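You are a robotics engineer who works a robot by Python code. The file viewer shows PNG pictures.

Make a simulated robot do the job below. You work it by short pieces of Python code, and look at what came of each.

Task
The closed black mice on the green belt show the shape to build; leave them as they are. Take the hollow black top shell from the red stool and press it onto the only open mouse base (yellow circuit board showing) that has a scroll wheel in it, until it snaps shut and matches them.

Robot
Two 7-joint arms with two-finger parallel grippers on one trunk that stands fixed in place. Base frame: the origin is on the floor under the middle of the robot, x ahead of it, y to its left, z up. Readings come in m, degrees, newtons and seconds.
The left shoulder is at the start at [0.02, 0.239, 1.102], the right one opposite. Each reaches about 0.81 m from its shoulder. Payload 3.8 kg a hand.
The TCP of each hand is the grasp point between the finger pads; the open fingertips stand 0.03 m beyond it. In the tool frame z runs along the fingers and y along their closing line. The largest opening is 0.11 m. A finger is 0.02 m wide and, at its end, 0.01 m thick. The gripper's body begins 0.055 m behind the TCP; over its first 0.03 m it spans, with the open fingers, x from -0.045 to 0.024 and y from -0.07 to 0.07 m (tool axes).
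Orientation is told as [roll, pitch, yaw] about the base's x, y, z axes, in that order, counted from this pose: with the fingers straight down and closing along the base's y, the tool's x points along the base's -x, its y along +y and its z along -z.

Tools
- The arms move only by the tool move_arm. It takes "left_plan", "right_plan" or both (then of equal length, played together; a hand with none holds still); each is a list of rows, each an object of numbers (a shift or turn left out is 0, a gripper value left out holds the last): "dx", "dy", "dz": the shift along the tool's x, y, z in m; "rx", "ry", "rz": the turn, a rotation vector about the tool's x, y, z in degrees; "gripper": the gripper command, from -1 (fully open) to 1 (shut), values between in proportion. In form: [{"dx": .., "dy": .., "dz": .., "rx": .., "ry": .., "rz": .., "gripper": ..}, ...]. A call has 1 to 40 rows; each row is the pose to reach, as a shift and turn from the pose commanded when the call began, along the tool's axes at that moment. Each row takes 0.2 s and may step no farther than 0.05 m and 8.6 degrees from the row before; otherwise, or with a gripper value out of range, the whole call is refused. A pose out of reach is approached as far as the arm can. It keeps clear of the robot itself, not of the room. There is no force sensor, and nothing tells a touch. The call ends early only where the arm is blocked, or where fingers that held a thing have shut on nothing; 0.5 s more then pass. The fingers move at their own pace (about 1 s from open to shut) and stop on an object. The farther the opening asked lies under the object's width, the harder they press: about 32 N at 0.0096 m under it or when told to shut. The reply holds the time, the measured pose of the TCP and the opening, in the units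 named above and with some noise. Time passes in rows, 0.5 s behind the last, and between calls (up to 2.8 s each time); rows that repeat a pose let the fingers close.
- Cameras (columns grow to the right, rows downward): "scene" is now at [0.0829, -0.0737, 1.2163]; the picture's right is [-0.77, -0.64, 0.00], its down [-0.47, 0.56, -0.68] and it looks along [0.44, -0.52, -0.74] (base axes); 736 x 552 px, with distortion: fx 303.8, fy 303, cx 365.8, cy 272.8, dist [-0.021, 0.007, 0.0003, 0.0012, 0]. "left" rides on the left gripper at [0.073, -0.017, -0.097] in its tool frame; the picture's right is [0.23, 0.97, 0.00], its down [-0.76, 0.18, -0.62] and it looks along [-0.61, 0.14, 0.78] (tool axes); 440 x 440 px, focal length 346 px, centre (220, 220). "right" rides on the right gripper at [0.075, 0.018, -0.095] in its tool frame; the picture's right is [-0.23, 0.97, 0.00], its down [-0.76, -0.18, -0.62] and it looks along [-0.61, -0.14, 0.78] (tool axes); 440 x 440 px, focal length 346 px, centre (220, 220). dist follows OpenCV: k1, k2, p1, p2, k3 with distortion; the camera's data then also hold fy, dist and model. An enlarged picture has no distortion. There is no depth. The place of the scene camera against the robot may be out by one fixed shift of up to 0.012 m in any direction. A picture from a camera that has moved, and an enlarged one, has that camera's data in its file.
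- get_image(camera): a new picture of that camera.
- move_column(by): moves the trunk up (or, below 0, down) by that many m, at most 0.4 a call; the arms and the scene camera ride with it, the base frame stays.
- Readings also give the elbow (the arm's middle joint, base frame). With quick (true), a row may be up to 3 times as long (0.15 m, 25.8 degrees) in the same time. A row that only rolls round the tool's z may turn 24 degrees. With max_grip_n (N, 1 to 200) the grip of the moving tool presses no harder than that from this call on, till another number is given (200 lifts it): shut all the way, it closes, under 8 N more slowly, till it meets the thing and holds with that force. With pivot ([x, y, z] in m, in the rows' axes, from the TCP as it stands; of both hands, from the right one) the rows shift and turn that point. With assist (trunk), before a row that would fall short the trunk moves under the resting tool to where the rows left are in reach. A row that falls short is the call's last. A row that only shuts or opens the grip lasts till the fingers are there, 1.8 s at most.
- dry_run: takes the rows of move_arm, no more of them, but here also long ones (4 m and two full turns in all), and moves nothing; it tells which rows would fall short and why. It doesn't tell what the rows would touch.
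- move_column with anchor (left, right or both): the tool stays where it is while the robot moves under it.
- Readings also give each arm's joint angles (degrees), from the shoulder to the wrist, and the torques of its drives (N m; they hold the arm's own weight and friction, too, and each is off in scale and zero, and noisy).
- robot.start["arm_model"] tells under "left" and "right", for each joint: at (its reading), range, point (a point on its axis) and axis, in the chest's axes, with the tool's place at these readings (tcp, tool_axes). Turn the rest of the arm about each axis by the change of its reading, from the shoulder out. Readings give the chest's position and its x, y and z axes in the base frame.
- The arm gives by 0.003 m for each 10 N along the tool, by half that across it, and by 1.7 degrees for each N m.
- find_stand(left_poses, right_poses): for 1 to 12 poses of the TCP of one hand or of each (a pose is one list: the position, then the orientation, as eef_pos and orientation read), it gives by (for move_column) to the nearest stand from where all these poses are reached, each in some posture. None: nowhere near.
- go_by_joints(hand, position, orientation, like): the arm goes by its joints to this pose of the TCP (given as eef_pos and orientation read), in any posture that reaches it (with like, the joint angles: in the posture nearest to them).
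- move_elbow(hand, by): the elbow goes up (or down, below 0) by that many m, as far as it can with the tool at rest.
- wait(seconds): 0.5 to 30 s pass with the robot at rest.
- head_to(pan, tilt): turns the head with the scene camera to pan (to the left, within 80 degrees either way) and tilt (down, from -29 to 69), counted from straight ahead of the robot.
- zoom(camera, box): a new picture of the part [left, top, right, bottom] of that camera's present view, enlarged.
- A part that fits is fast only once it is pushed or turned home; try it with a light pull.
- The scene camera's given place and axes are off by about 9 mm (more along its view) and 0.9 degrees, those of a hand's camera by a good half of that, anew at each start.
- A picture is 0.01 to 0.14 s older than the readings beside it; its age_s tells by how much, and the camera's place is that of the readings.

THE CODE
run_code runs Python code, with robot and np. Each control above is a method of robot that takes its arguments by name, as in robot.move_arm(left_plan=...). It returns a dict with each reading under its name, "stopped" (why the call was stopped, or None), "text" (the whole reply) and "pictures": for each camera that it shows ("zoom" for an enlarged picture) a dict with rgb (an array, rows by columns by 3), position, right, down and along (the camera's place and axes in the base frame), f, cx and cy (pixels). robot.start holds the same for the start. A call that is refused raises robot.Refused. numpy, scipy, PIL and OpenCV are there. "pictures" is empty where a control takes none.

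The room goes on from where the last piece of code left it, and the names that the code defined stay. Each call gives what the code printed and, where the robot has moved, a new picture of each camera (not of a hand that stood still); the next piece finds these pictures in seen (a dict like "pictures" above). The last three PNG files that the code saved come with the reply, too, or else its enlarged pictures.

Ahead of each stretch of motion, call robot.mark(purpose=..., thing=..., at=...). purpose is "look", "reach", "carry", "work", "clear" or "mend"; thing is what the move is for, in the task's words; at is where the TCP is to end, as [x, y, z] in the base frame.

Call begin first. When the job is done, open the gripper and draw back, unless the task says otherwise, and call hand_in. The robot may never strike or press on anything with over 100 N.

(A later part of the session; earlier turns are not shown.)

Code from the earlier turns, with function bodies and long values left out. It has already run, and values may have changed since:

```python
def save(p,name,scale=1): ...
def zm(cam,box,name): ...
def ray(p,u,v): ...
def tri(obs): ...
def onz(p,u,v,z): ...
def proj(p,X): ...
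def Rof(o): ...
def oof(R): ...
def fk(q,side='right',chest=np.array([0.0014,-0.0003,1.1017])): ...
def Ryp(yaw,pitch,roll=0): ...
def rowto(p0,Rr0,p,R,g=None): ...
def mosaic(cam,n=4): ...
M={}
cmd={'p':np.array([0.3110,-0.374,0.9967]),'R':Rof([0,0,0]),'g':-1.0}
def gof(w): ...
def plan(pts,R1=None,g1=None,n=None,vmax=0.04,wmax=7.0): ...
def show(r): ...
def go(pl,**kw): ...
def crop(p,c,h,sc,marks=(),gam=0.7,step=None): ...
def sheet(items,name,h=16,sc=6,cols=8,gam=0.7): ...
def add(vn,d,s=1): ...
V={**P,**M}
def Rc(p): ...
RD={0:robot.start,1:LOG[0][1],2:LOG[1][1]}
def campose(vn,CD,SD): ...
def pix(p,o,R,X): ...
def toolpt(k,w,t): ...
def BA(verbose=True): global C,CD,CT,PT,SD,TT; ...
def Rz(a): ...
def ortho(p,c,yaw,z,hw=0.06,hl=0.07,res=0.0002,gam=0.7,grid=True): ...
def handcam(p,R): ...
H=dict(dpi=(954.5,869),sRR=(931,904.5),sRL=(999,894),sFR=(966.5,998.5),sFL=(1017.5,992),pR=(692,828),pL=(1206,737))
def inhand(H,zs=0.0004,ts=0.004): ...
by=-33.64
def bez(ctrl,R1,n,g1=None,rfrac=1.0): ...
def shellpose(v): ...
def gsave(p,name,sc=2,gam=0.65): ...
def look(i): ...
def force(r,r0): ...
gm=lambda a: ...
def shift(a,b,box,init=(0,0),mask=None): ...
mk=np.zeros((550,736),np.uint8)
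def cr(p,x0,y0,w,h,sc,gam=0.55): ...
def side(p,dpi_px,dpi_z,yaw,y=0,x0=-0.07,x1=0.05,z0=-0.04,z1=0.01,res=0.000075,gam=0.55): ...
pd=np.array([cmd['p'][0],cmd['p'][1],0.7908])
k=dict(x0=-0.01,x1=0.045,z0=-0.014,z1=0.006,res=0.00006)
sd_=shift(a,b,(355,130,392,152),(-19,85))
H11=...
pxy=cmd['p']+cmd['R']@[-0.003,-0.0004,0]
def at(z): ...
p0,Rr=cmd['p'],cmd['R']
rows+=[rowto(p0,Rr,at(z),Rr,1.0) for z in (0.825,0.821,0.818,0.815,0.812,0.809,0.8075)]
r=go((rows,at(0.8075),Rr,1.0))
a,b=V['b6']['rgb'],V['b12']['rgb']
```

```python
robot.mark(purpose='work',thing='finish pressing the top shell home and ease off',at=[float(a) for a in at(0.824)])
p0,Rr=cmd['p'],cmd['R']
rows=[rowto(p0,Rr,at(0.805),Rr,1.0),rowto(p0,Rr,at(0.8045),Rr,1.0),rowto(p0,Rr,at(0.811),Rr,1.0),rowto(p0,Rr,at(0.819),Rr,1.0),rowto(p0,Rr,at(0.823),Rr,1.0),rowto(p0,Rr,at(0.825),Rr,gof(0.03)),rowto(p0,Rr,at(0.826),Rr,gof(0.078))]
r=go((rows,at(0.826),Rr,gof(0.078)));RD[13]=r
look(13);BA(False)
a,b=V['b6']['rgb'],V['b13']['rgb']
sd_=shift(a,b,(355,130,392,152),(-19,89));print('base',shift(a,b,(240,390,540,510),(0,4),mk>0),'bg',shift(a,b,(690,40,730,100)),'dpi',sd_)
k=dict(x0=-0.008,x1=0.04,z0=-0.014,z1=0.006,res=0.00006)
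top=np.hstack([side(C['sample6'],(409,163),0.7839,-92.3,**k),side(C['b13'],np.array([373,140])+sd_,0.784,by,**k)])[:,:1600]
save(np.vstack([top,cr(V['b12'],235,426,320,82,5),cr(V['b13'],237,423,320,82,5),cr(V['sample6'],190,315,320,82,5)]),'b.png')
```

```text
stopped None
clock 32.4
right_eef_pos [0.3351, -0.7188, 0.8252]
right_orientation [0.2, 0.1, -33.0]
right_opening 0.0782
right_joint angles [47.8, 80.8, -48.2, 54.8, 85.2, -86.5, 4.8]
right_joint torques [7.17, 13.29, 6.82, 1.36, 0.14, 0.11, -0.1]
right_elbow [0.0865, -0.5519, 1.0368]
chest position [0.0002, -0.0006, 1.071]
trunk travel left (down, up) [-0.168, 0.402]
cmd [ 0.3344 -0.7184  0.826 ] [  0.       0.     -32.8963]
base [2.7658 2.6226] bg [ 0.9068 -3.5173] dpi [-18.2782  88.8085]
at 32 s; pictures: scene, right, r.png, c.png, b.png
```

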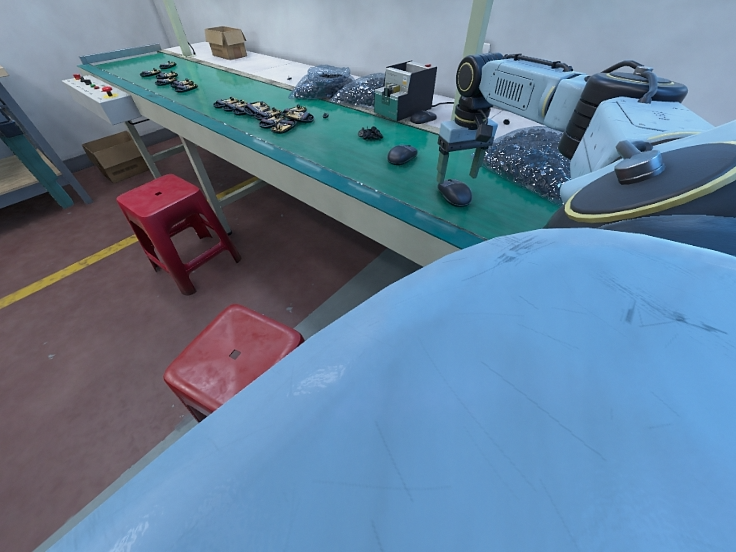

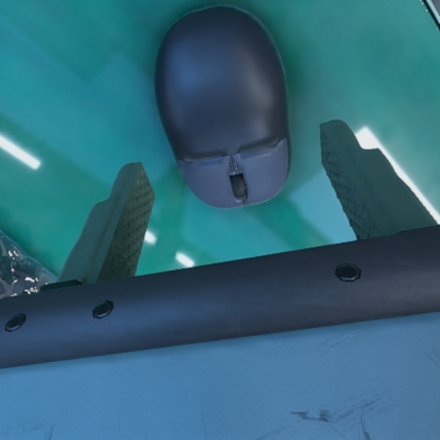

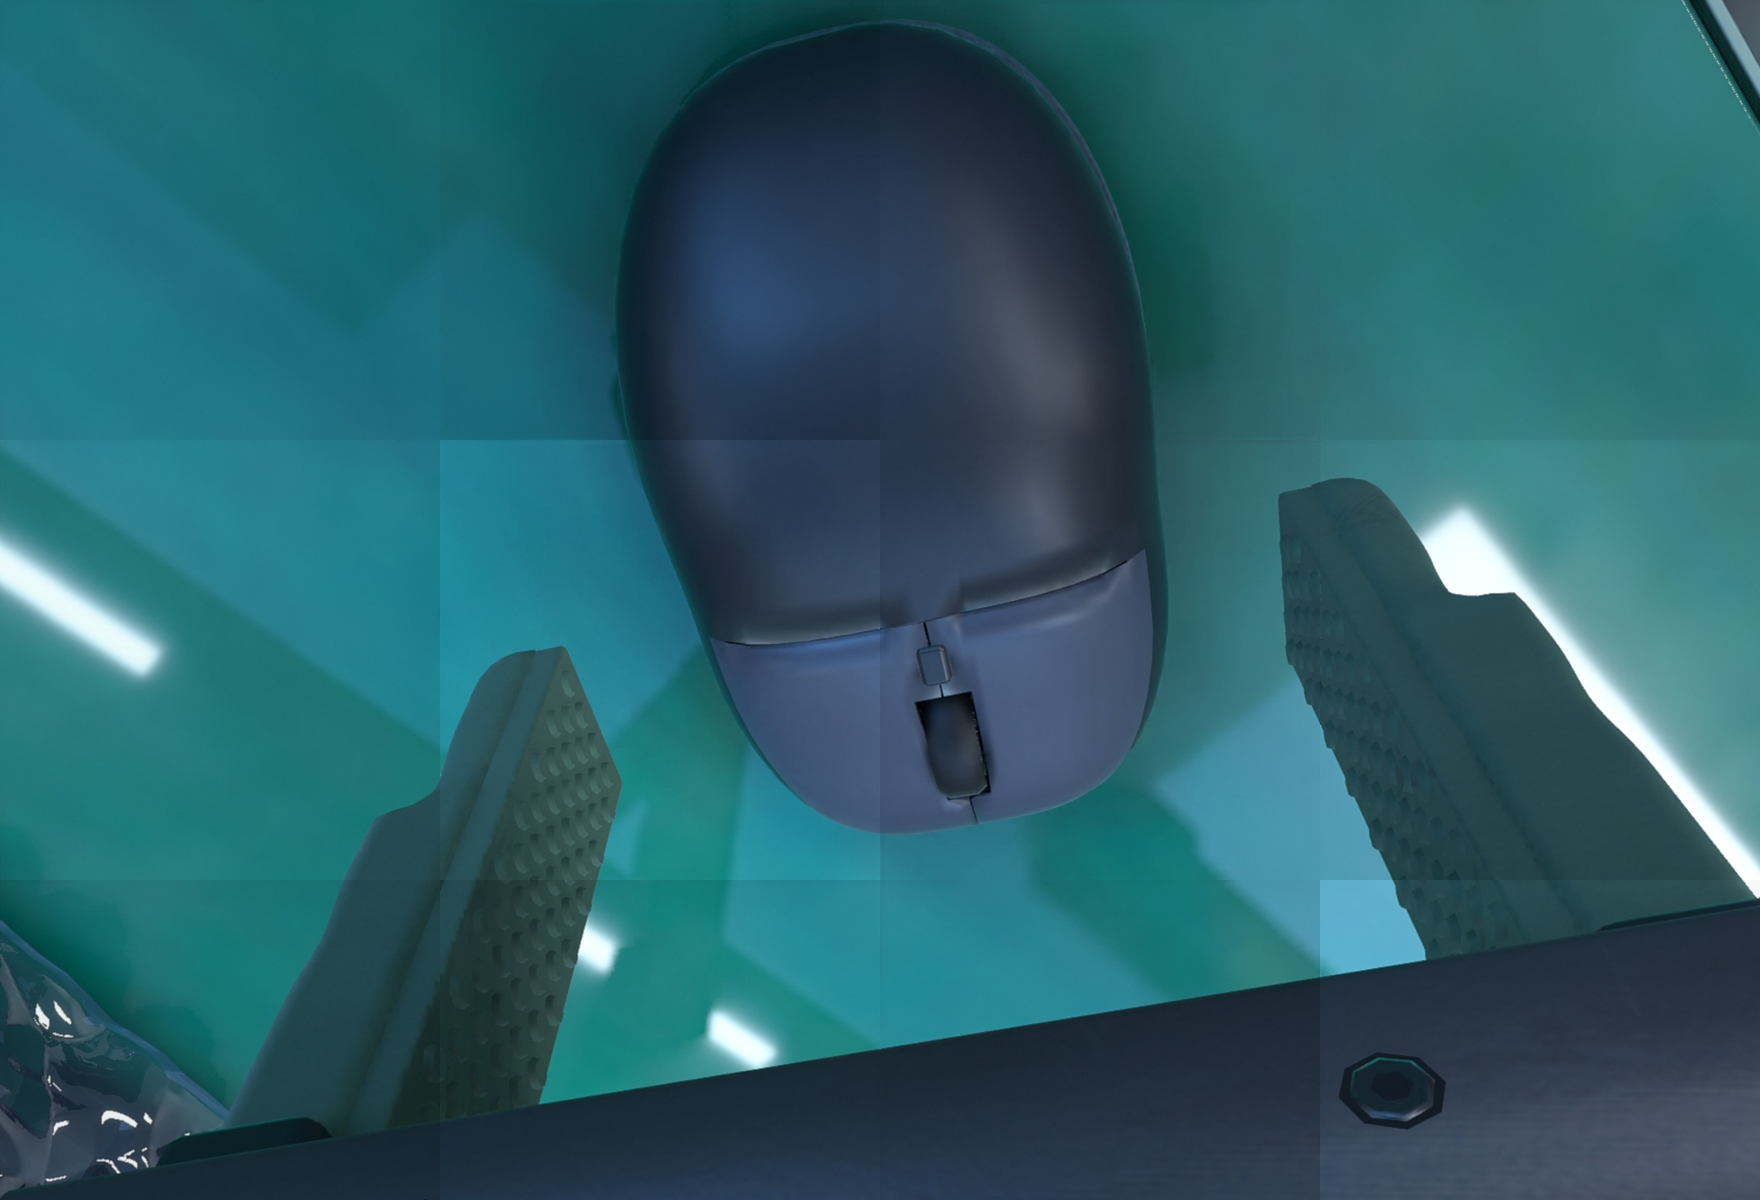

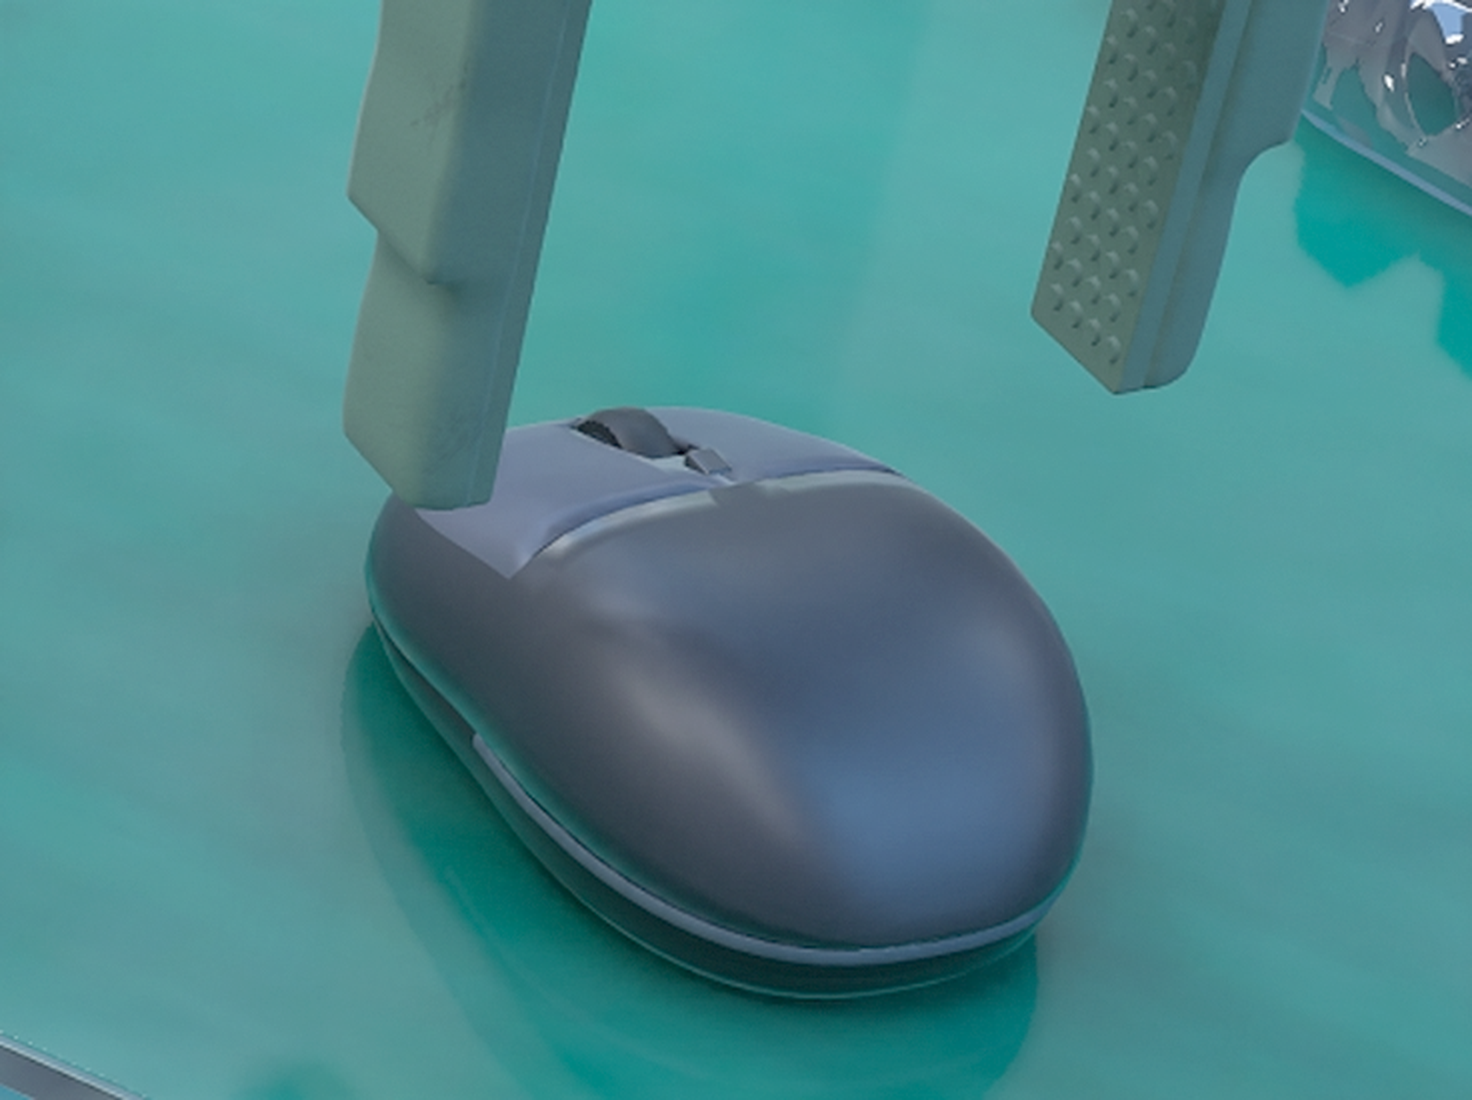

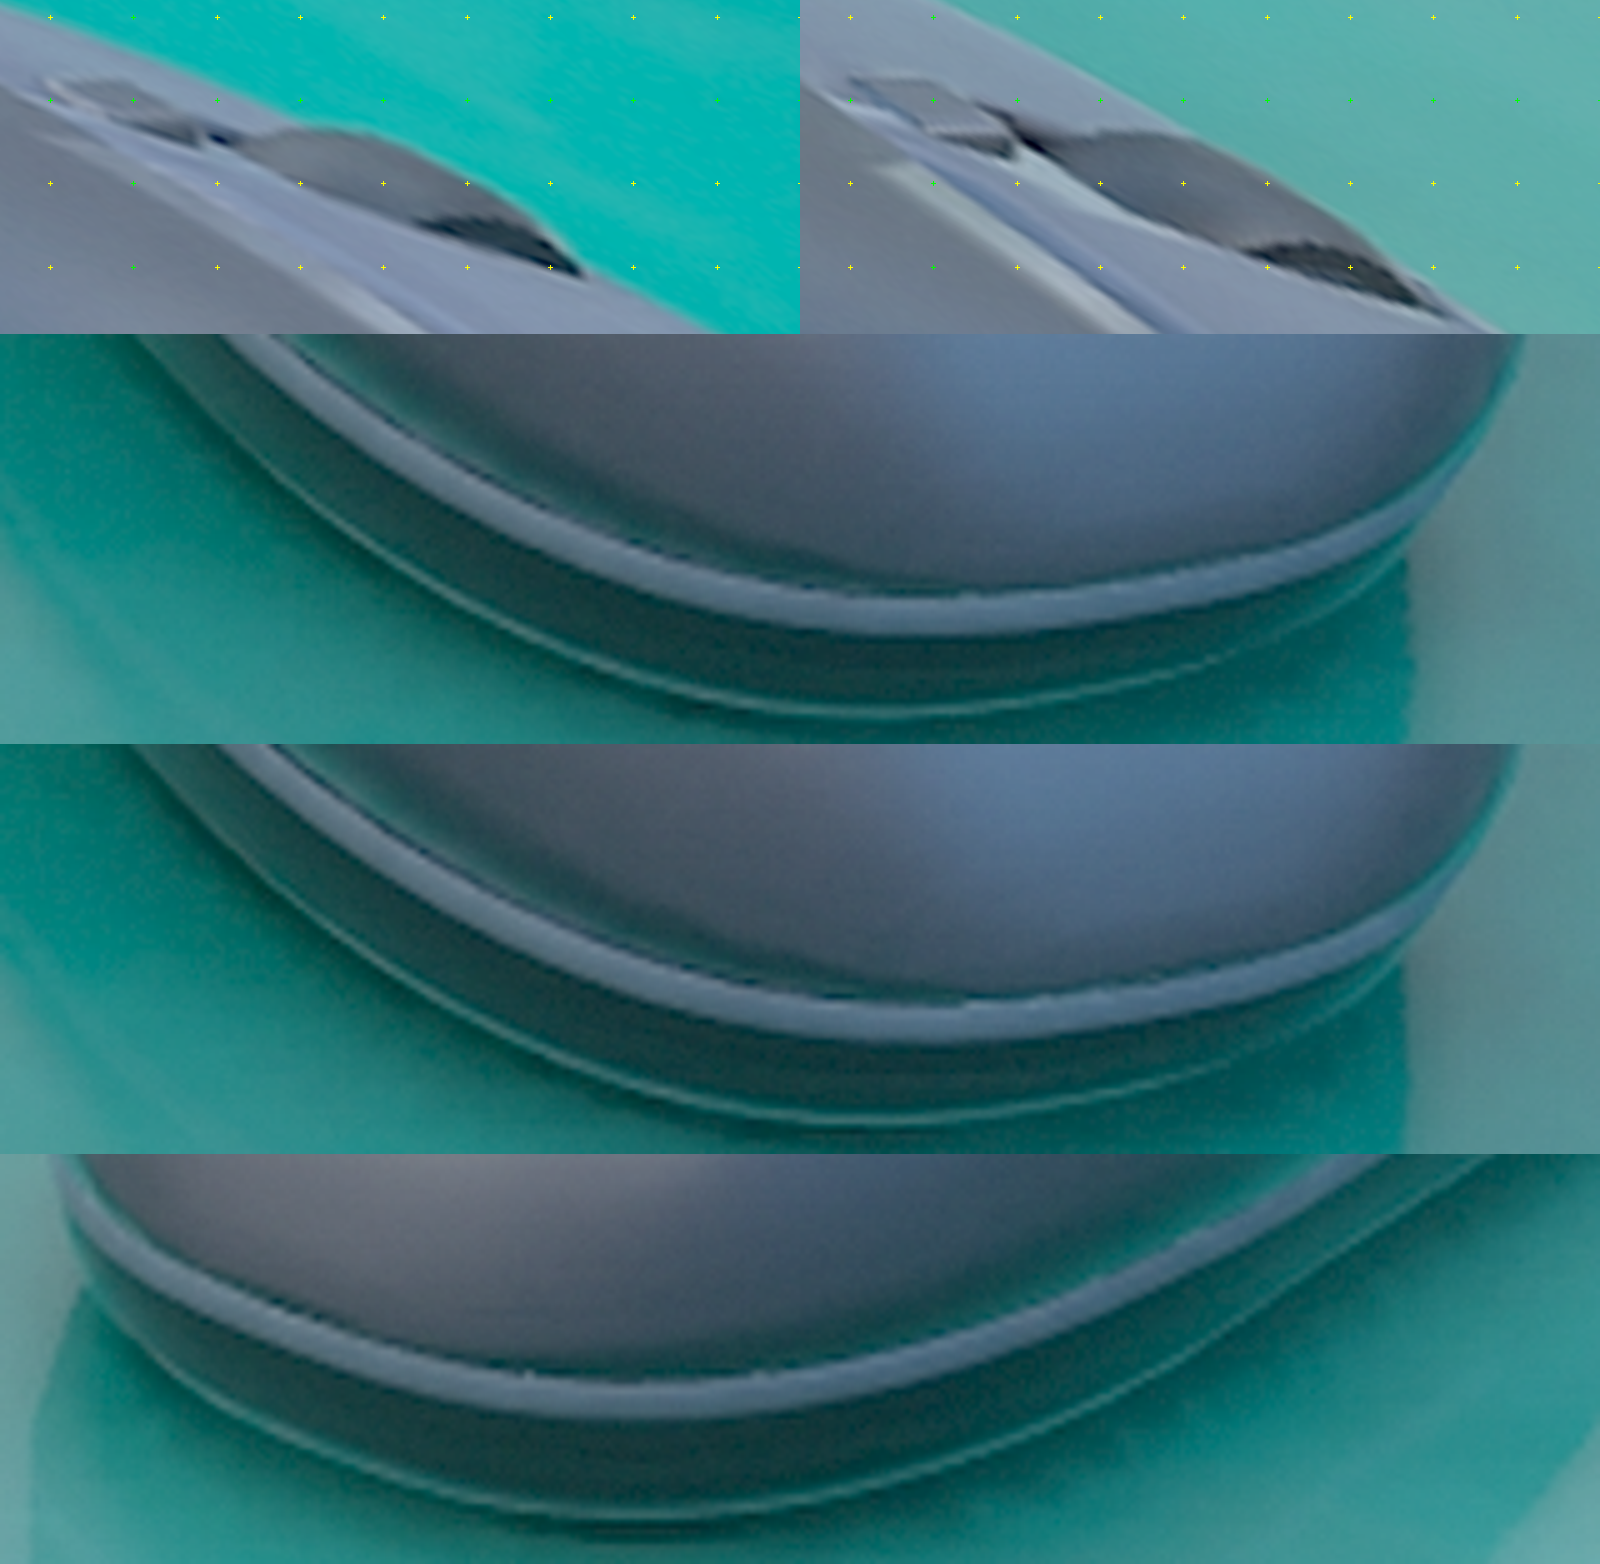

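```python
pxy=np.array([0.3321,-0.7164,0])+cmd['R']@[0,-0.0004,0]
robot.mark(purpose='reach',thing='top shell of the closed mouse, for a light pull',at=[float(a) for a in at(0.795)])
p0,Rr=cmd['p'],cmd['R'];R1=Ryp(-32.5,0)
rows=plan([at(0.795)],R1,n=5)[0]+[rowto(p0,Rr,at(0.7945),R1,gof(0.072)),rowto(p0,Rr,at(0.7945),R1,1.0)]
r=go((rows,at(0.7945),R1,1.0),max_grip_n=14)
if 0.058<r['right_opening']<0.068:
    robot.mark(purpose='work',thing='light pull on the top shell to check that it has snapped shut',at=[float(a) for a in at(0.8025)])
    r=go(plan([at(0.8025)],n=3));RD[14]=r
look(14);BA(False)
a,b=V['b13']['rgb'],V['b14']['rgb']
sb=shift(a,b,(240,390,540,510),(3,-26),np.roll(mk,(3,3),(0,1))>0);print('base',sb,'bg',shift(a,b,(690,40,730,100)),'dpi',shift(a,b,(337,219,374,241),sb))
save(np.vstack([cr(V['b13'],237,423,320,82,5),cr(V['b14'],237+int(round(sb[0])),423+int(round(sb[1])),320,82,5)]),'b.png')
```

```text
stopped None
clock 35.0
right_eef_pos [0.3327, -0.7169, 0.7928]
right_orientation [-0.1, 0.1, -32.5]
right_opening 0.0629
right_joint angles [43.5, 80.3, -49.2, 54.7, 87.2, -81.8, 4.5]
right_joint torques [7.58, 13.8, 6.59, 0.76, 0.01, 0.05, -0.05]
right_elbow [0.0859, -0.5533, 1.0303]
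chest position [0.0003, -0.0006, 1.071]
trunk travel left (down, up) [-0.168, 0.402]
cmd [ 0.3319 -0.7167  0.7945] [  0.    0.  -32.5]
stopped None
clock 35.9
right_eef_pos [0.3312, -0.7176, 0.8009]
right_orientation [-0.1, 0.2, -32.5]
right_opening 0.0631
right_joint angles [44.1, 80.8, -48.8, 55.4, 86.9, -82.8, 4.7]
right_joint torques [8.1, 14.01, 6.91, 0.78, 0.04, 0.0, -0.04]
right_elbow [0.0816, -0.5522, 1.0311]
chest position [0.0003, -0.0006, 1.071]
trunk travel left (down, up) [-0.168, 0.402]
cmd [ 0.3319 -0.7167  0.8025] [  0.    0.  -32.5]
base [  6.6633 -29.5605] bg [-0.0649  0.3021] dpi [  6.8911 -30.6353]
at 36 s; pictures: scene, right, r.png, c.png, b.png
```

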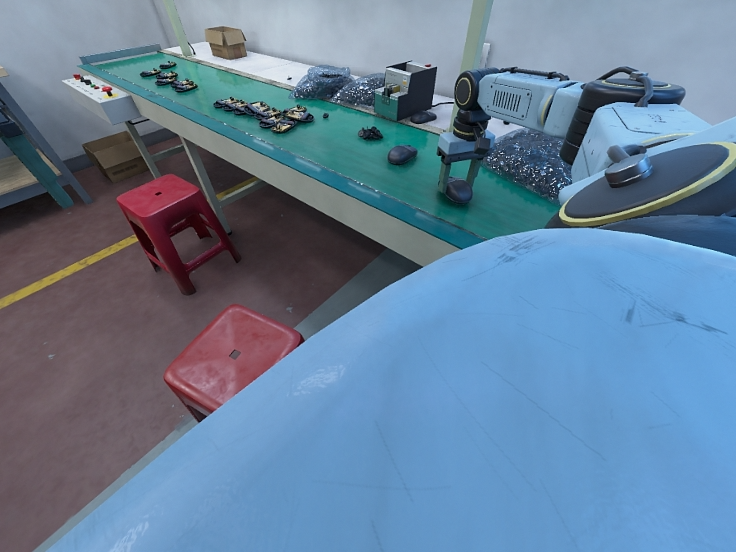

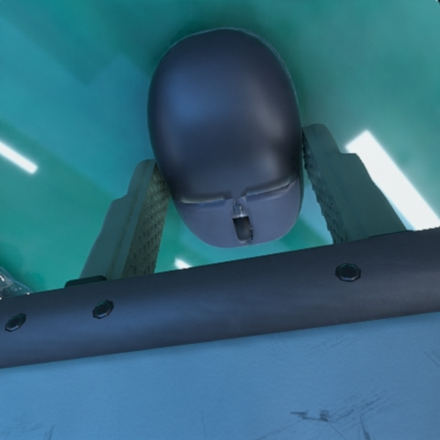

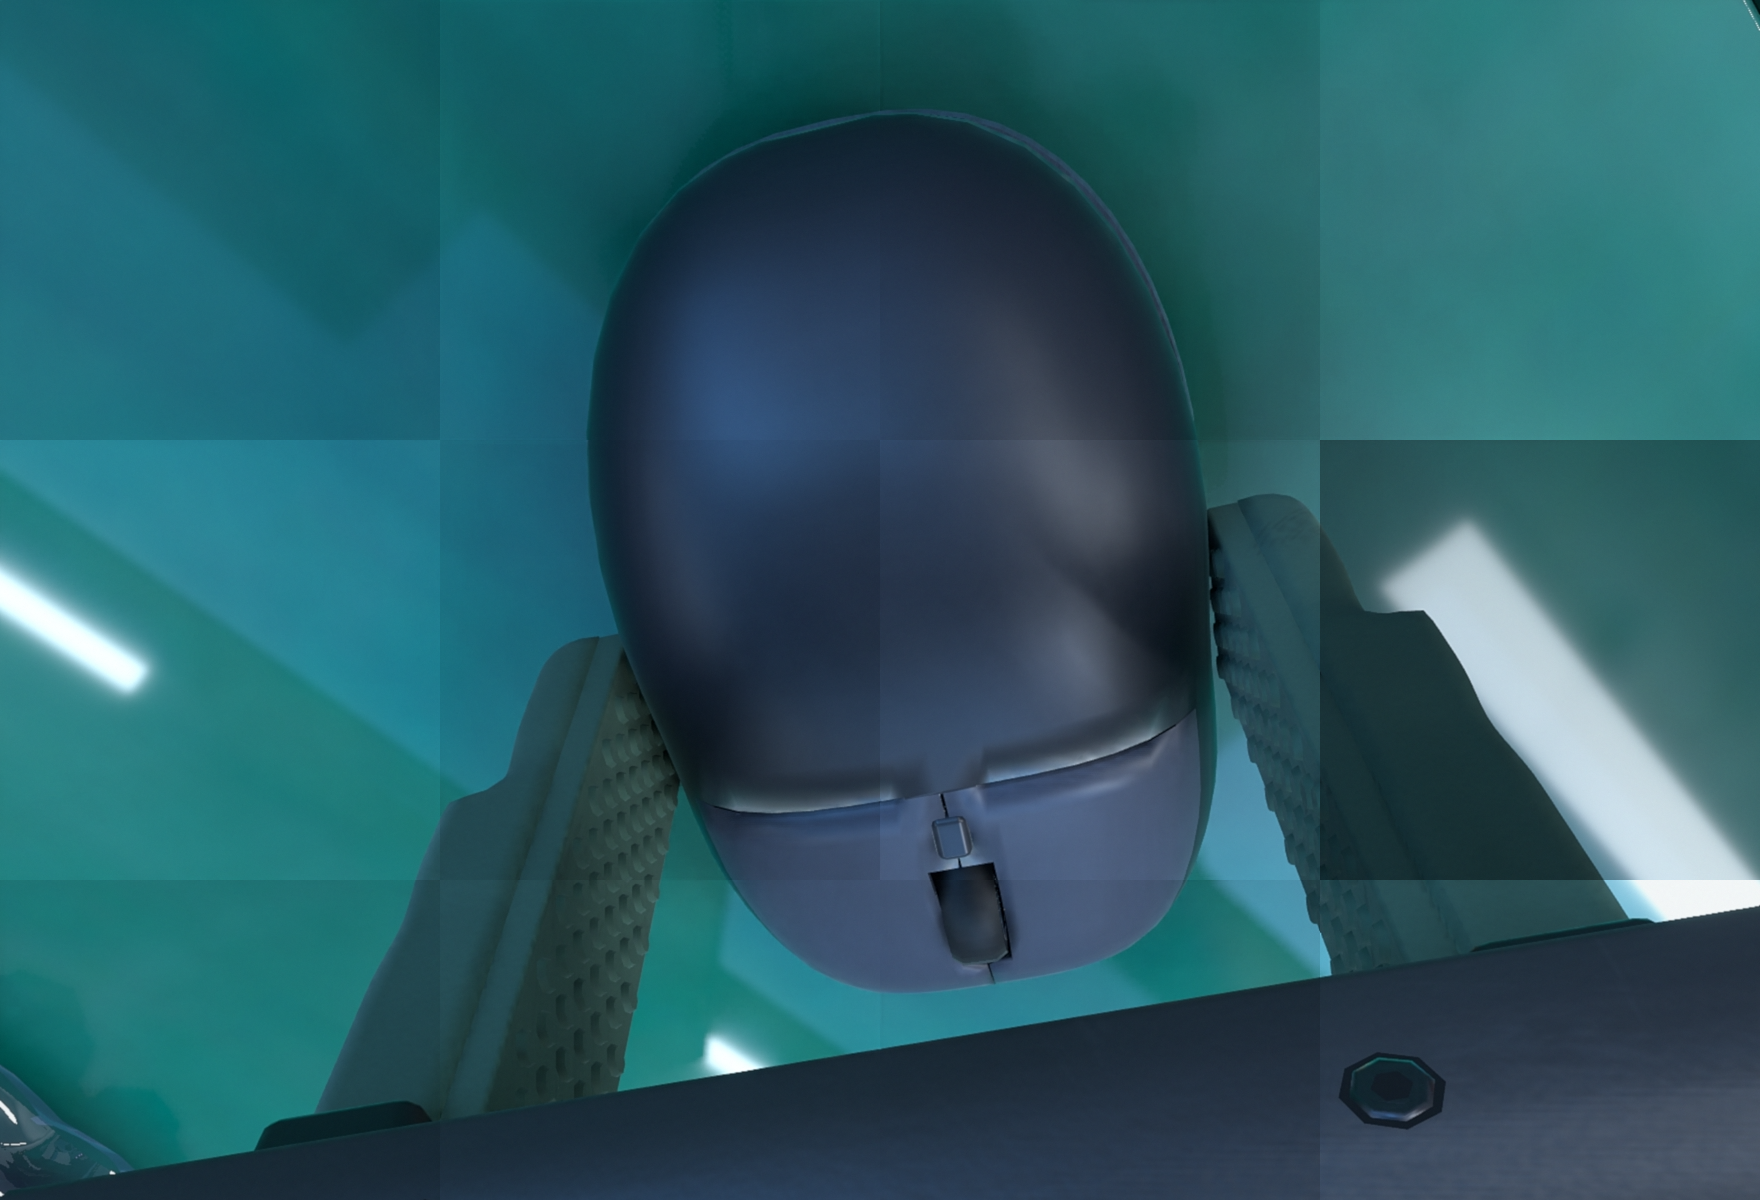

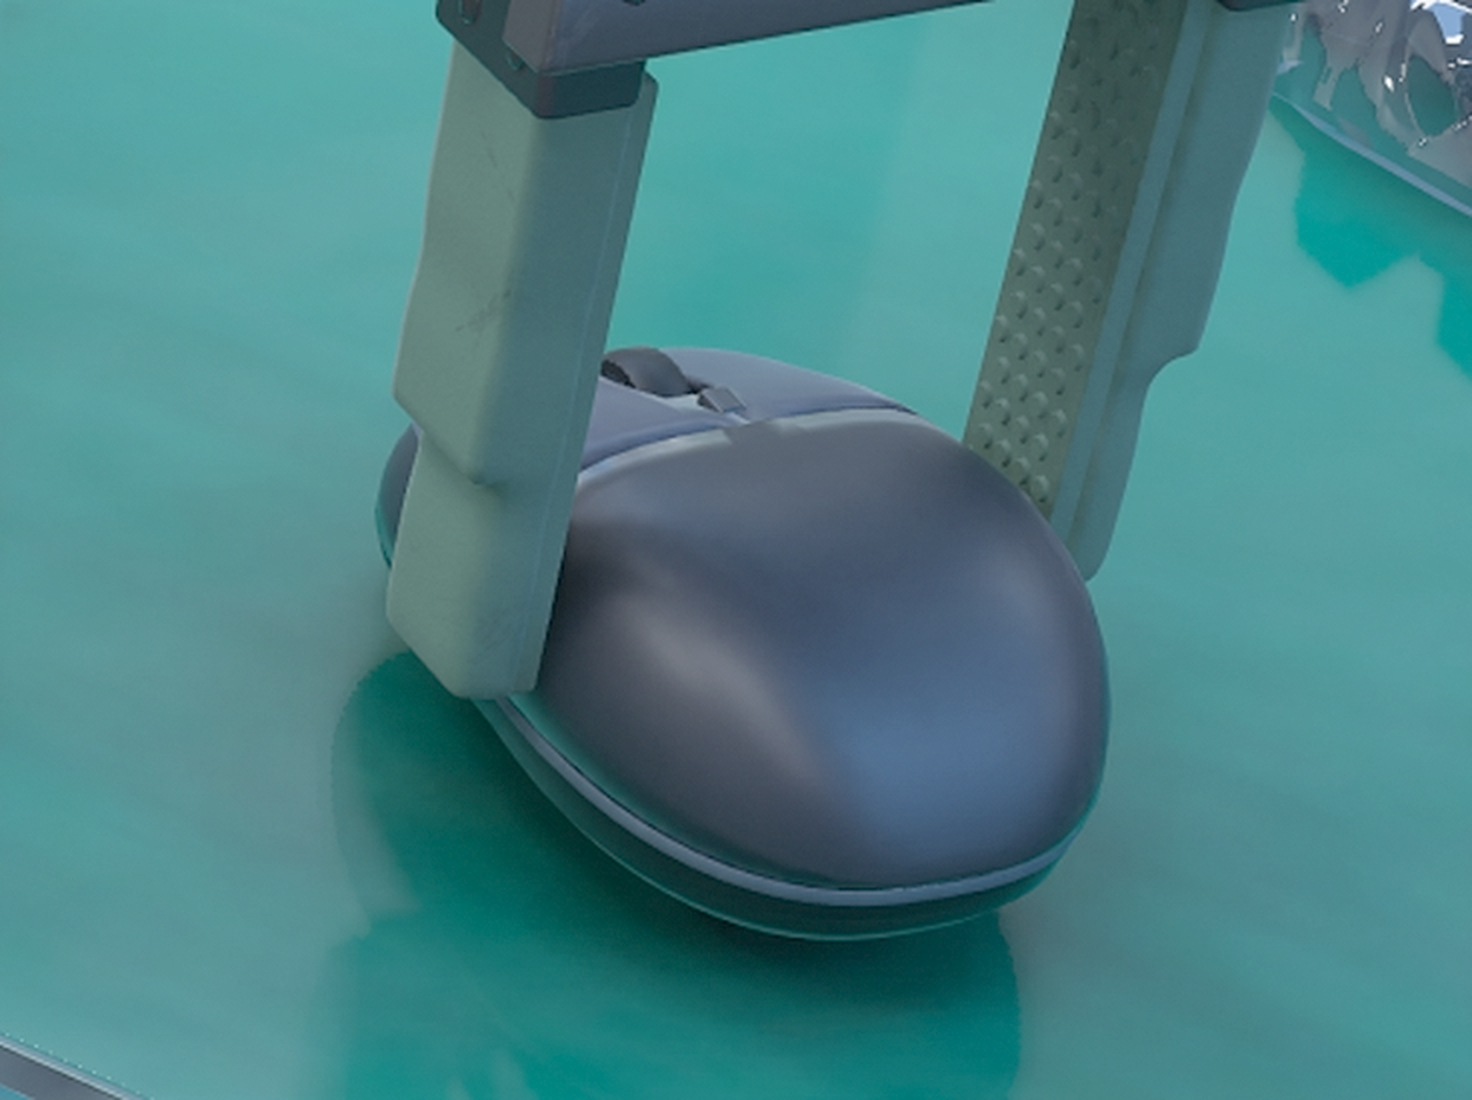

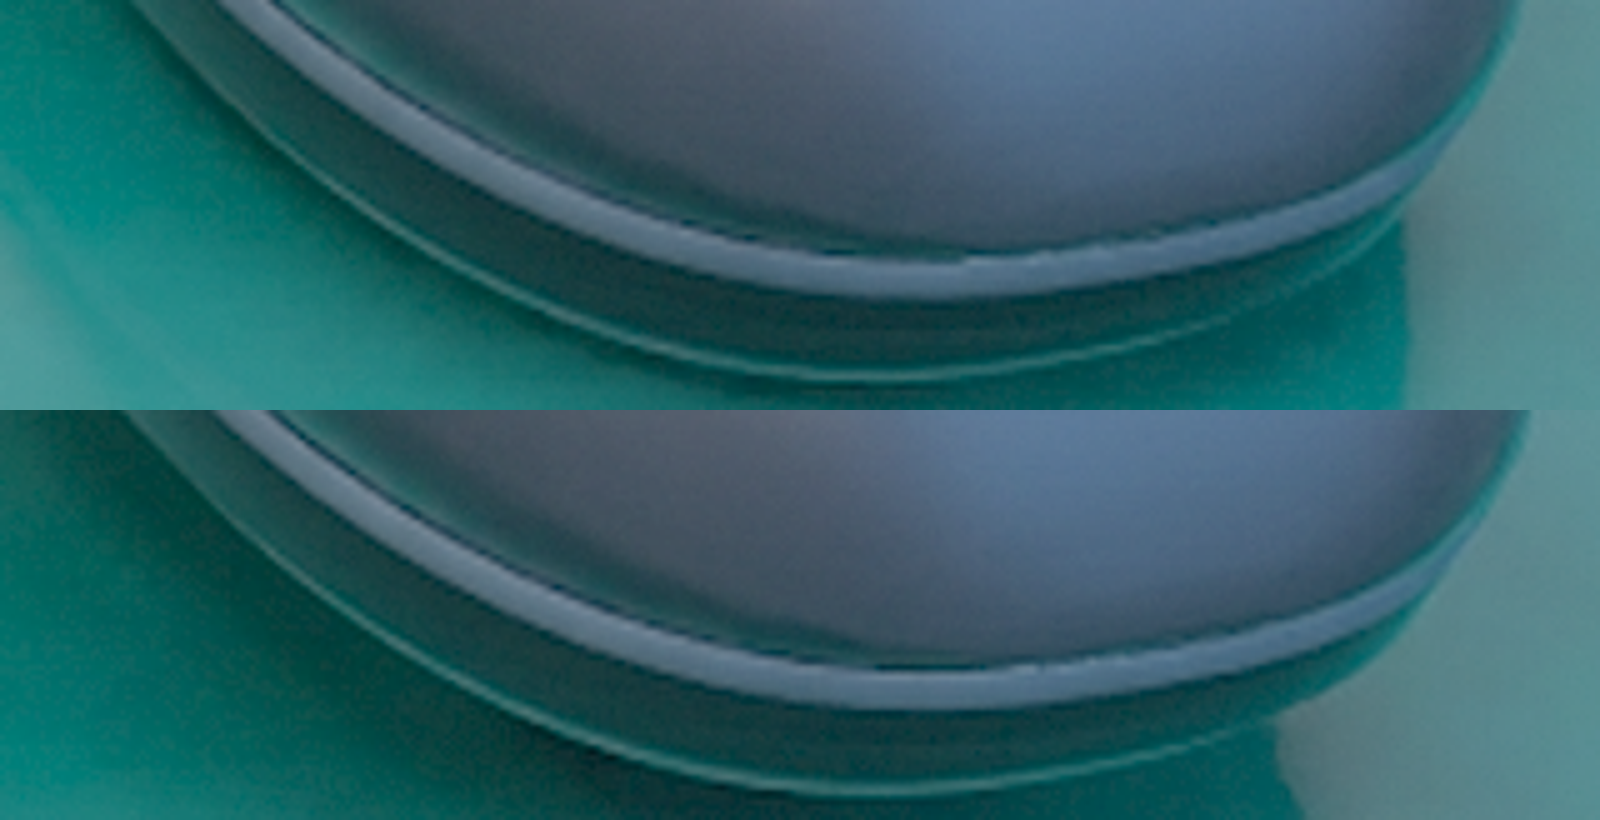

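```python
robot.mark(purpose='carry',thing='set the closed mouse back on the green belt',at=[float(a) for a in at(0.7938)])
r=go(plan([at(0.7938)],n=3))
pe=np.array([0.335,-0.64,0.93])
robot.mark(purpose='clear',thing='let go of the closed mouse and draw back',at=[float(a) for a in pe])
rows=[rowto(cmd['p'],cmd['R'],cmd['p'],cmd['R'],gof(0.085))]
cmd['g']=gof(0.085)
pl=bez([at(0.85),at(0.90),pe],cmd['R'],8,g1=-1.0)
r=go((rows+pl[0],pe,cmd['R'],-1.0))
gsave(robot.zoom(camera='scene',box=[375,130,490,216])['pictures']['zoom'],'c.png')
gsave(robot.zoom(camera='scene',box=[130,45,215,109])['pictures']['zoom'],'d.png',1)
```

```text
stopped None
clock 36.7
right_eef_pos [0.3322, -0.7171, 0.7927]
right_orientation [-0.1, 0.1, -32.5]
right_opening 0.0631
right_joint angles [43.4, 80.2, -49.0, 54.5, 87.1, -81.8, 4.3]
right_joint torques [7.72, 12.26, 6.27, 1.13, 0.19, 0.11, 0.01]
right_elbow [0.0878, -0.5542, 1.0318]
chest position [0.0002, -0.0005, 1.0711]
trunk travel left (down, up) [-0.168, 0.402]
cmd [ 0.3319 -0.7167  0.7938] [  0.    0.  -32.5]
stopped None
clock 39.2
right_eef_pos [0.3347, -0.6409, 0.9293]
right_orientation [0.0, 0.1, -32.8]
right_opening 0.1101
right_joint angles [51.1, 89.8, -42.1, 80.0, 88.3, -98.9, 22.6]
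right_joint torques [7.16, 10.73, 8.14, 0.41, 0.14, 0.01, -0.1]
right_elbow [0.0474, -0.5646, 1.0771]
chest position [0.0003, -0.0006, 1.071]
trunk travel left (down, up) [-0.168, 0.402]
cmd [ 0.335 -0.64   0.93 ] [  0.    0.  -32.5]
at 39 s; pictures: scene, right, c.png, d.png
```

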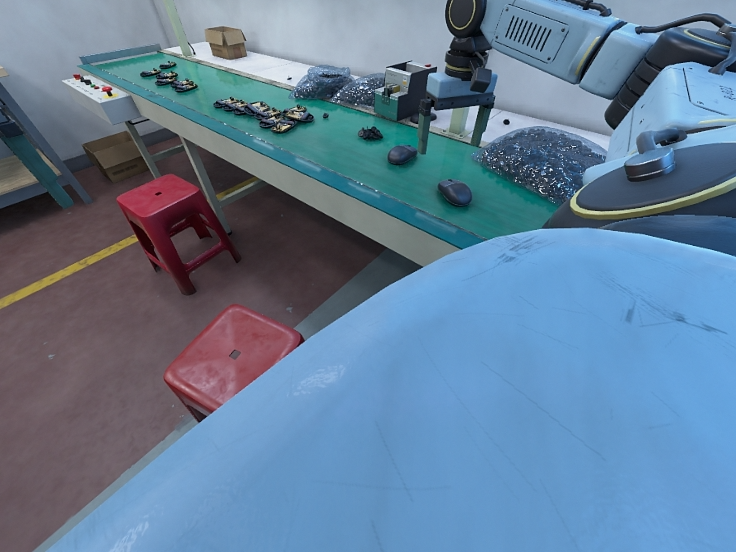

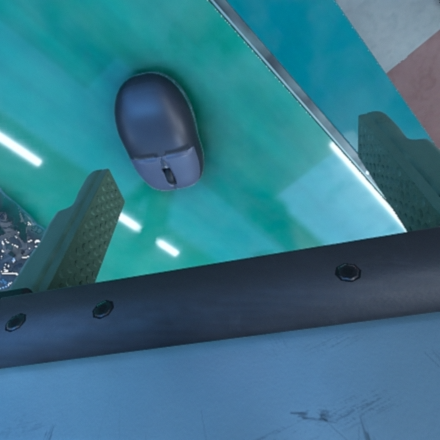

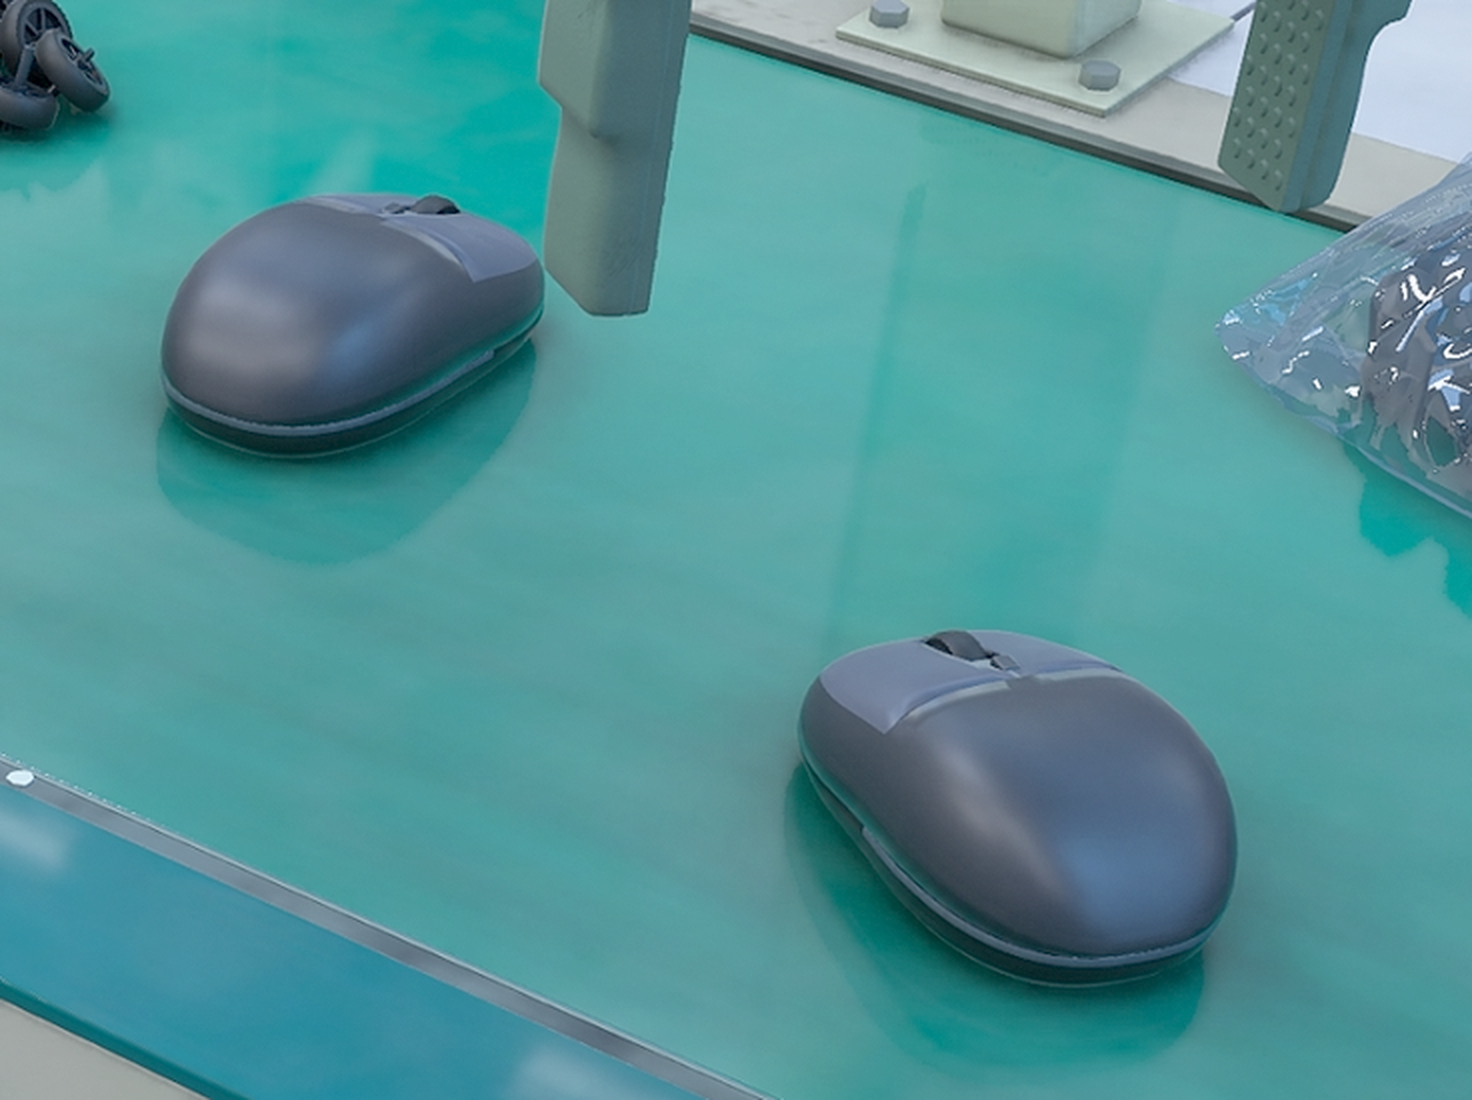

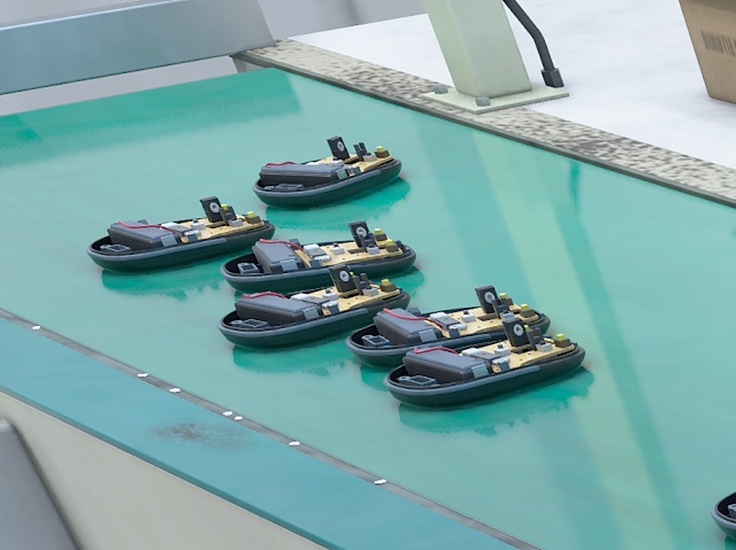

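Request:
hand_in()

```text
Handed in.
```

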